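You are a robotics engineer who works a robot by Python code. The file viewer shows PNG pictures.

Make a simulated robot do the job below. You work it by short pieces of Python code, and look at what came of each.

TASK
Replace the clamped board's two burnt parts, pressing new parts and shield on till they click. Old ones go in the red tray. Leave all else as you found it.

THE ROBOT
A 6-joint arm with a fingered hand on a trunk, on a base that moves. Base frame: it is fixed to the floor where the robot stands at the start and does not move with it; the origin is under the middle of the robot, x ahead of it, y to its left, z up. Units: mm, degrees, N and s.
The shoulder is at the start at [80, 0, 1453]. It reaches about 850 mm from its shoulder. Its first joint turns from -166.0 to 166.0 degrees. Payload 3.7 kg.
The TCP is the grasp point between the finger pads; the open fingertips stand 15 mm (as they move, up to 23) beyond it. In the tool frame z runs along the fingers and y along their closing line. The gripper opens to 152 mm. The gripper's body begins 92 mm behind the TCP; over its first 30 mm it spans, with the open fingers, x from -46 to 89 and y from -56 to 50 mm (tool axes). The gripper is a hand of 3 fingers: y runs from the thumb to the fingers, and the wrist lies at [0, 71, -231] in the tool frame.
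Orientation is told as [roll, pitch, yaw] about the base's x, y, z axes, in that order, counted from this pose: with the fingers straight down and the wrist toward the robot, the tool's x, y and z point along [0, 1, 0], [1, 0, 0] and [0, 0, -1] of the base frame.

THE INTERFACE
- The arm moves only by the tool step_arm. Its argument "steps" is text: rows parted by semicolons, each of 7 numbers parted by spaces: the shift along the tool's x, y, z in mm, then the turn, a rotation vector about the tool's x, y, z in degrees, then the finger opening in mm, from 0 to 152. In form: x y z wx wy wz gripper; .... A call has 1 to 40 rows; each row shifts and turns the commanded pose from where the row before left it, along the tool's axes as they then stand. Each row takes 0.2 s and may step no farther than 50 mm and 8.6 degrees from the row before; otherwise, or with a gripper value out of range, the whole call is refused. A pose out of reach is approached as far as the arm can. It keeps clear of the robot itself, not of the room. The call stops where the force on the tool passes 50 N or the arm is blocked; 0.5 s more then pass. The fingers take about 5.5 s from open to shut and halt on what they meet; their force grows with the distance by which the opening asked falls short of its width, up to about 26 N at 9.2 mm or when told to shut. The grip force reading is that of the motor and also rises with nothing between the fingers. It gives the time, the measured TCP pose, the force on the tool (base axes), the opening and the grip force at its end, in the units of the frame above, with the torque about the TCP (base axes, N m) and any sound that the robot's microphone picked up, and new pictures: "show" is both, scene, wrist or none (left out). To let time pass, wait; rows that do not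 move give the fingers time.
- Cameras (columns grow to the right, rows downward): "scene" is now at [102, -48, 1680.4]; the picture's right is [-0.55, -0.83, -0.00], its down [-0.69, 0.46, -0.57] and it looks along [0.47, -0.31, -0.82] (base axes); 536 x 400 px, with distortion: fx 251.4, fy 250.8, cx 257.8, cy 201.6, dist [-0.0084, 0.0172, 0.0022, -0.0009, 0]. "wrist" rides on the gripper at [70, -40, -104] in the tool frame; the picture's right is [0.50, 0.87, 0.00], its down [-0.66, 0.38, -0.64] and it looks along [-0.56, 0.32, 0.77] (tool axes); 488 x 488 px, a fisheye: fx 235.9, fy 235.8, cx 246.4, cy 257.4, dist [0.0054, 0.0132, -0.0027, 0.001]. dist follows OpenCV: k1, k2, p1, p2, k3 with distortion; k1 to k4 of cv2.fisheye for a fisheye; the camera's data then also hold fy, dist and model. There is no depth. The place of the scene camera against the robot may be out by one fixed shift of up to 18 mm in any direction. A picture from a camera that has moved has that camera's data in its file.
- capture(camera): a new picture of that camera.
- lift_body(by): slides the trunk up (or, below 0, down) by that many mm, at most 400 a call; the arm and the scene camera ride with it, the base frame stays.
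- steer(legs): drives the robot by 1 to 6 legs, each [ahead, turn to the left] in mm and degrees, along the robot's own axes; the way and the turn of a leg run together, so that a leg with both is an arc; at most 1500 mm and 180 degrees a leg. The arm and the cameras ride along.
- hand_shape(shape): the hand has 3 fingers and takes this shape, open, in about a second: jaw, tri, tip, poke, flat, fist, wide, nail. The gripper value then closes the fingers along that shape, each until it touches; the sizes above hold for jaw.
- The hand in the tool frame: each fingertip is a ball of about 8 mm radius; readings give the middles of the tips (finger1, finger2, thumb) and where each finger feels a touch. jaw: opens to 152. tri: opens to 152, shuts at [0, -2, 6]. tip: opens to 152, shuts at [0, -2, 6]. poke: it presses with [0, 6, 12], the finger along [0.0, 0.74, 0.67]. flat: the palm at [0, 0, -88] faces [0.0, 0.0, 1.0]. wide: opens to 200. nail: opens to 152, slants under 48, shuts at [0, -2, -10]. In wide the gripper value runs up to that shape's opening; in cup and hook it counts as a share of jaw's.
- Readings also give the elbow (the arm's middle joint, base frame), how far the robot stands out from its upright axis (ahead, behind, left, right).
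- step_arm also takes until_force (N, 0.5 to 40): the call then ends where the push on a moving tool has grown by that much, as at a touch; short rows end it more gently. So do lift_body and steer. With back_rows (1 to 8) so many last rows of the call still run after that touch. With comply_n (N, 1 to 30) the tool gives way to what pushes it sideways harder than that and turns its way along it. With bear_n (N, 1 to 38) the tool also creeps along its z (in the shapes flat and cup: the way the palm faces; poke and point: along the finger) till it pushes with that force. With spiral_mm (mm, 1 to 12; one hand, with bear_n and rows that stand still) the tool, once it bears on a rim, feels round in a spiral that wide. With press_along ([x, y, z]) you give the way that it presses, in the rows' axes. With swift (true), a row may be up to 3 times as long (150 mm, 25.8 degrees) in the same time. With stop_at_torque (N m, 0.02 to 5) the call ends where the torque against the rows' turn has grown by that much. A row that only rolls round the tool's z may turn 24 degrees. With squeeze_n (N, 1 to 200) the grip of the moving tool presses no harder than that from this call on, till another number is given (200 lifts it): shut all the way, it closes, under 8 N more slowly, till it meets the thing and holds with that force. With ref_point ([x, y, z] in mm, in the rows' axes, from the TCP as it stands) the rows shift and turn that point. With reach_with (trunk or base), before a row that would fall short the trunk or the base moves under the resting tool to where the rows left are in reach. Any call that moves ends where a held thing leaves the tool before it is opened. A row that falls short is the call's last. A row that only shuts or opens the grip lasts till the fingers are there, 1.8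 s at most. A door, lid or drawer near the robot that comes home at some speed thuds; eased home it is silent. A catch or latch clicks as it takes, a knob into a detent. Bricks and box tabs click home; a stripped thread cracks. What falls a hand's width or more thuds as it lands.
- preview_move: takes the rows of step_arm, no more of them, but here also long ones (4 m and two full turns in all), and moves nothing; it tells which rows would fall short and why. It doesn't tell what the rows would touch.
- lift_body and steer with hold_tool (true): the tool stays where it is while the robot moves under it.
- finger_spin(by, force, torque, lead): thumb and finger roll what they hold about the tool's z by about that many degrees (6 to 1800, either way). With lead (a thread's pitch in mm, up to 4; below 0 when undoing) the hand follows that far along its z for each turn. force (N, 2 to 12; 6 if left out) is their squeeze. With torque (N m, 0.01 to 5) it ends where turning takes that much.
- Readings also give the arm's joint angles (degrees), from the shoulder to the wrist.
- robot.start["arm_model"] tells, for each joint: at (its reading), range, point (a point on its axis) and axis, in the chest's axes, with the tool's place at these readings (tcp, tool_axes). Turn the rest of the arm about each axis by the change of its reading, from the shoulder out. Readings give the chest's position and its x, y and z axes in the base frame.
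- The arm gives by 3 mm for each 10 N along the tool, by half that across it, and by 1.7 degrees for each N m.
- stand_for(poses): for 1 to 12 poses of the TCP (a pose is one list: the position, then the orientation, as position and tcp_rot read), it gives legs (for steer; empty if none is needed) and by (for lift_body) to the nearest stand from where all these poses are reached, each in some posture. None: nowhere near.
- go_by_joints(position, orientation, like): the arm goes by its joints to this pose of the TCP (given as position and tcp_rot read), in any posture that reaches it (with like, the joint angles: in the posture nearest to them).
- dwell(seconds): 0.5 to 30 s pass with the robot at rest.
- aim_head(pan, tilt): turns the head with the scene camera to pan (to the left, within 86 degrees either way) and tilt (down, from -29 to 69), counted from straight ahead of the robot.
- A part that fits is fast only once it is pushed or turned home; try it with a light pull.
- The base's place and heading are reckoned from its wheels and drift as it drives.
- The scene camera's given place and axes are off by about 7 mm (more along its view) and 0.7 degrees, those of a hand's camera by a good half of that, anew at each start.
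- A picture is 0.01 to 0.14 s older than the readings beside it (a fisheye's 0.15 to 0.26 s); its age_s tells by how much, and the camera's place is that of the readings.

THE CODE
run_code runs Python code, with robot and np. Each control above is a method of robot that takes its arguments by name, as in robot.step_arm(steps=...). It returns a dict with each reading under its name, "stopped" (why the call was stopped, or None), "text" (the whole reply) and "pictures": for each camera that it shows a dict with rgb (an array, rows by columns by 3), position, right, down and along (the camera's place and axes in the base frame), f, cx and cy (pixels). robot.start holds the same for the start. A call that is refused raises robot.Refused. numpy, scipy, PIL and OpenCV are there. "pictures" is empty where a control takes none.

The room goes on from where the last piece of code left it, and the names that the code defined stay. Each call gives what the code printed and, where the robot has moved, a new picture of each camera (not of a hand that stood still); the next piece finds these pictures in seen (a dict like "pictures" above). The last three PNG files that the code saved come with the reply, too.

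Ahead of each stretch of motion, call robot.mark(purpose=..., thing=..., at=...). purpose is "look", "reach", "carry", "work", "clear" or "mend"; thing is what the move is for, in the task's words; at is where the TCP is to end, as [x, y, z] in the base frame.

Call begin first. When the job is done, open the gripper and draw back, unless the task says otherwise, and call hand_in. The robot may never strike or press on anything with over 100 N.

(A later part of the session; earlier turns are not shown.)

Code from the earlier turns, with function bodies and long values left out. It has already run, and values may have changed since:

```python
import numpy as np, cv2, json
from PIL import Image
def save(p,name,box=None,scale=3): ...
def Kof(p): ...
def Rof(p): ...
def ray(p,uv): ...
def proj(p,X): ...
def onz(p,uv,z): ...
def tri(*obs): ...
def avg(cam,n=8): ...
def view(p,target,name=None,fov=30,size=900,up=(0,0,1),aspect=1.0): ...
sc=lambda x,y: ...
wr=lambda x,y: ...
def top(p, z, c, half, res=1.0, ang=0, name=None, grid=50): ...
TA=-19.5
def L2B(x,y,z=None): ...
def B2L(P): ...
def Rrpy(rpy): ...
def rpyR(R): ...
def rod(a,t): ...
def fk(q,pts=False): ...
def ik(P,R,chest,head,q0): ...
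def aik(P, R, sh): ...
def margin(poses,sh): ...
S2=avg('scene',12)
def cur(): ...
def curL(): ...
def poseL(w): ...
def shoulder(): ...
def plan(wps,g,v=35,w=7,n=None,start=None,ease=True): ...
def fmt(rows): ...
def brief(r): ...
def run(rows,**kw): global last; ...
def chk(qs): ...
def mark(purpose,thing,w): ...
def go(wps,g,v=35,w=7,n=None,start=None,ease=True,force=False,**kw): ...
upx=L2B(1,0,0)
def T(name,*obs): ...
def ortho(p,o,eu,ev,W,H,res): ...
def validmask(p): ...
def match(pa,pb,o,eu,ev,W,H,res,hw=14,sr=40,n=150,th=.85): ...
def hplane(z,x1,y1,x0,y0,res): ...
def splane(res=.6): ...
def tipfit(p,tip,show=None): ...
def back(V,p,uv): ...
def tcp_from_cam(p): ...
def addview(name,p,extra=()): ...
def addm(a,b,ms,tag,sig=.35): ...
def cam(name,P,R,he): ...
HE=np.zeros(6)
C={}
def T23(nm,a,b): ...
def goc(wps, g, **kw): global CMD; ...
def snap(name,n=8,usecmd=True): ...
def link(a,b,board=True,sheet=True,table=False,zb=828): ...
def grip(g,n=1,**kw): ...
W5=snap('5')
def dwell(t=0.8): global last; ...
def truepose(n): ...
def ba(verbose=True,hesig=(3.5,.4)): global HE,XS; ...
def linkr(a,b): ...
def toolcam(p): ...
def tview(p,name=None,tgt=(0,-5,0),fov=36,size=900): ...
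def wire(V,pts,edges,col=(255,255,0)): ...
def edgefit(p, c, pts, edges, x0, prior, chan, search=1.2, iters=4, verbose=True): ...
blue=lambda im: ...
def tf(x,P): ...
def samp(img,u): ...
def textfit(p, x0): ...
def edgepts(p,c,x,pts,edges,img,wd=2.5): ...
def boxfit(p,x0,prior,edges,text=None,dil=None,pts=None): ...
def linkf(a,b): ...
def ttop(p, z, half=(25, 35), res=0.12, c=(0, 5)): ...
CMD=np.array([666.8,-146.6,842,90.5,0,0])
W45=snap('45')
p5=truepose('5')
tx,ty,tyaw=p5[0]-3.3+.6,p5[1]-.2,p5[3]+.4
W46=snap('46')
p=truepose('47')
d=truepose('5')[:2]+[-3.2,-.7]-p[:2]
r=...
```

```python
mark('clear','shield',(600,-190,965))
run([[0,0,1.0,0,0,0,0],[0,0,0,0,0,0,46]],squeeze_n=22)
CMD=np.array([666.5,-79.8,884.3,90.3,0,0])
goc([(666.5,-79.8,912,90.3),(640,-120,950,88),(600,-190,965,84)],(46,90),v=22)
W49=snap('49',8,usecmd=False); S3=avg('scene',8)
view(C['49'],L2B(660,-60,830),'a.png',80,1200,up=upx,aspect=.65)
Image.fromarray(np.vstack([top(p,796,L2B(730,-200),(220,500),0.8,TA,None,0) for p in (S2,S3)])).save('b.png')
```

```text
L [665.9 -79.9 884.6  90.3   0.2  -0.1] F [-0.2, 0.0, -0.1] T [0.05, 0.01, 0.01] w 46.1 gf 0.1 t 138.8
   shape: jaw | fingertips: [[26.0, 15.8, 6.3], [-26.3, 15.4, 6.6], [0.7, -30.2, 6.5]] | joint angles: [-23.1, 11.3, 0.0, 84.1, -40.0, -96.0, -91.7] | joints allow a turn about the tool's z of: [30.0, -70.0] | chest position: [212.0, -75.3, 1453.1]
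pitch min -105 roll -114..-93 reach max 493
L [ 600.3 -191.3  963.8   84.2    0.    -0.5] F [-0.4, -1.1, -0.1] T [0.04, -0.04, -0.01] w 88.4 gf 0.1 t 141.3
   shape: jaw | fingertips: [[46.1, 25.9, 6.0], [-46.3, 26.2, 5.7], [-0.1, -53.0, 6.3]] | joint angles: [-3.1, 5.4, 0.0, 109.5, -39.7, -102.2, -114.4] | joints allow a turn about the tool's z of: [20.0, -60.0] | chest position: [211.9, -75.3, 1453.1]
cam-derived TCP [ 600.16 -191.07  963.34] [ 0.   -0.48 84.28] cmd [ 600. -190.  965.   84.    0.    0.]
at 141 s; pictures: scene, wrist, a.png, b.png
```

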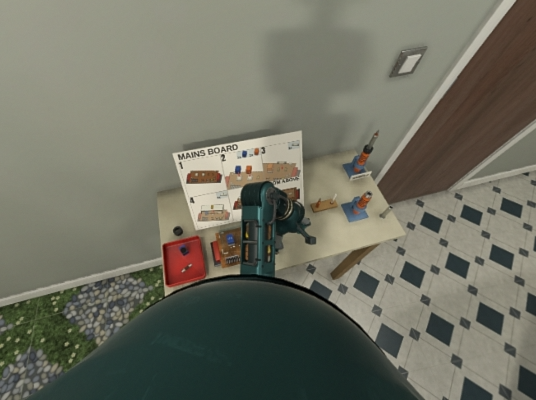

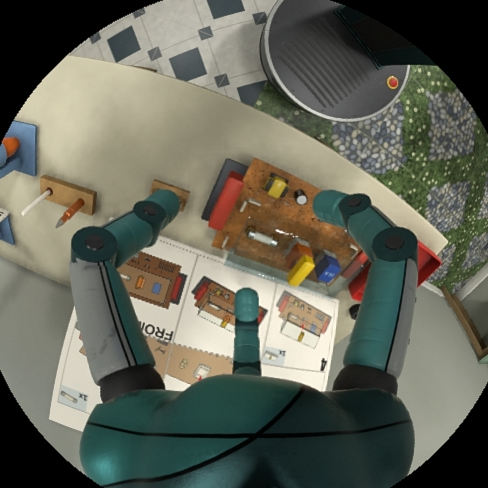

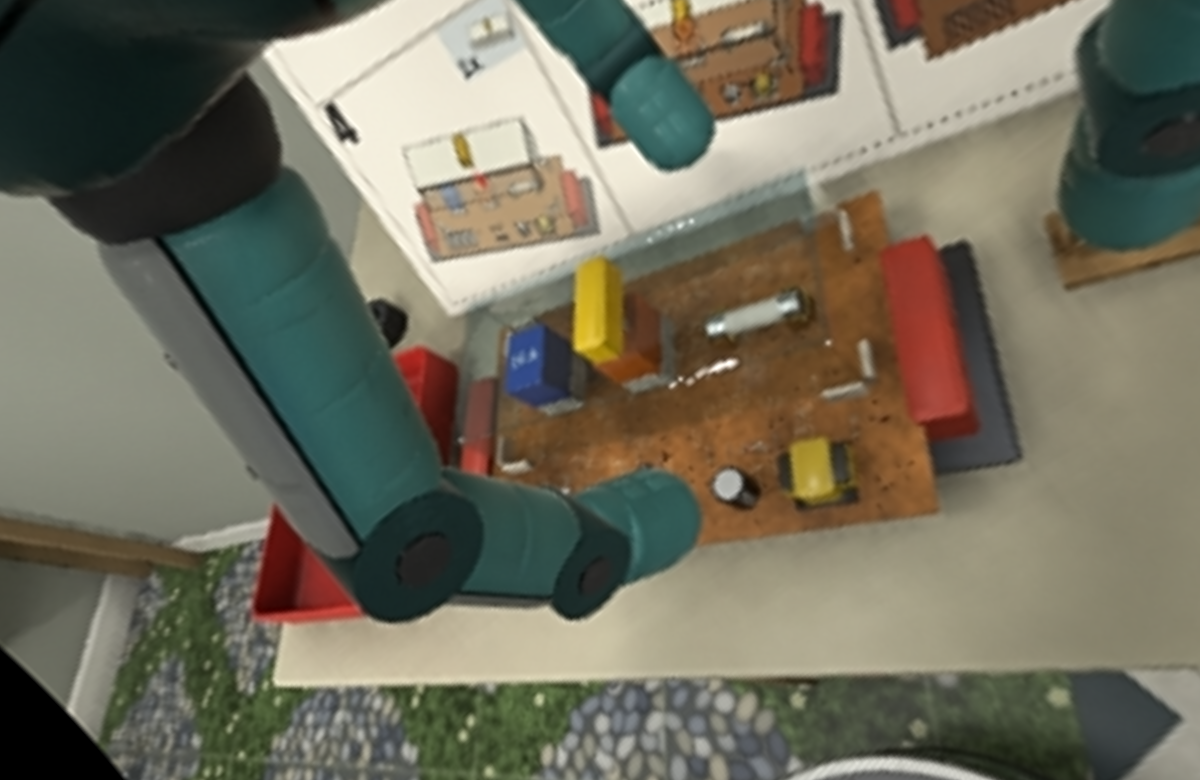

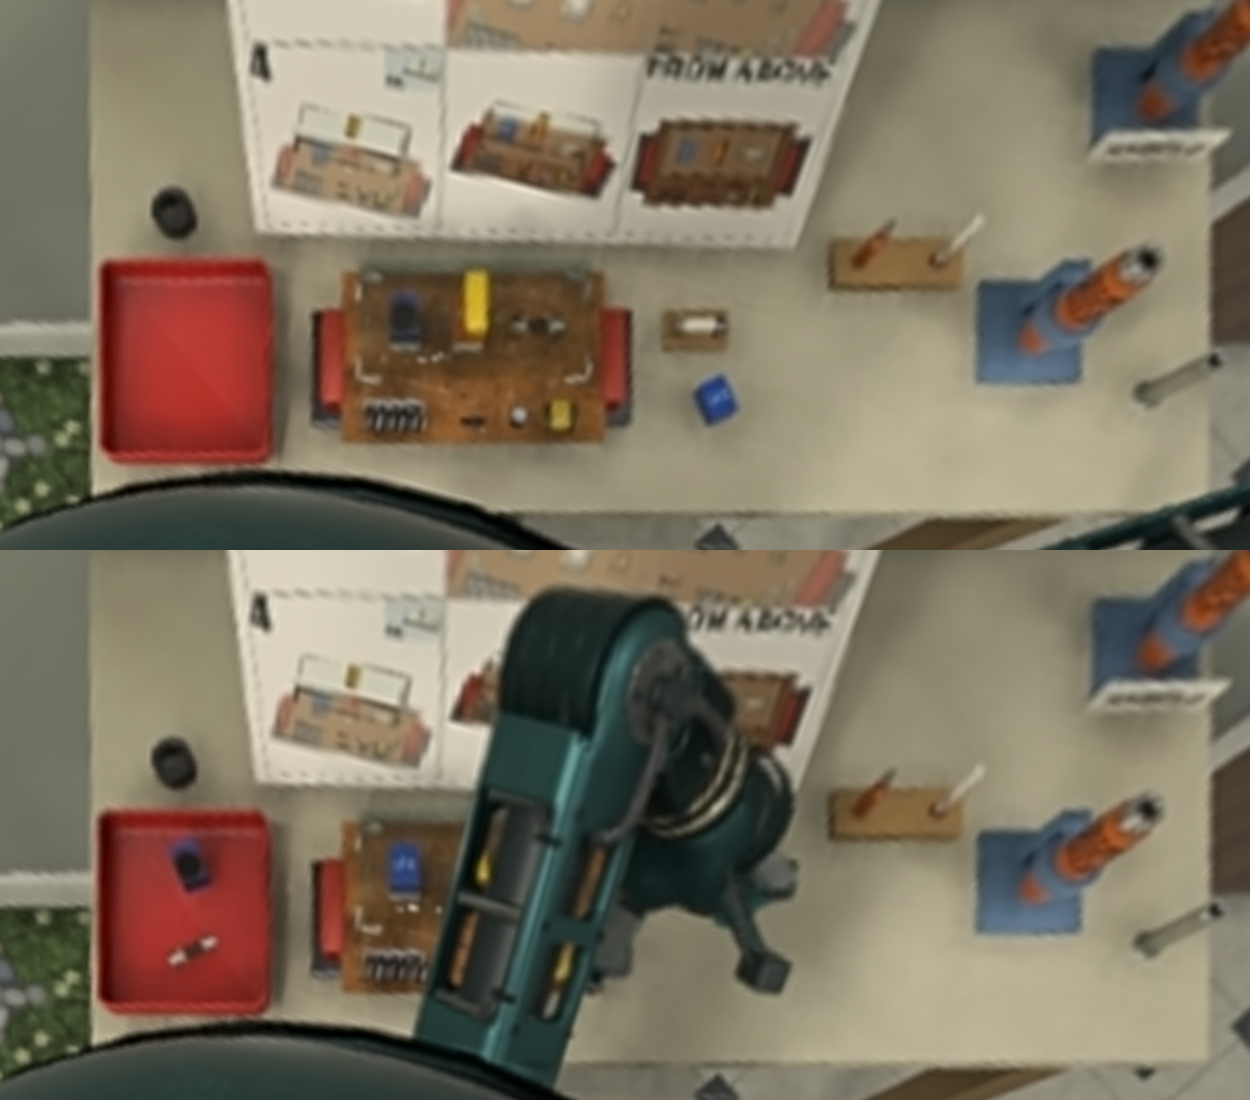

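Request:
hand_in()

```text
Handed in.
```

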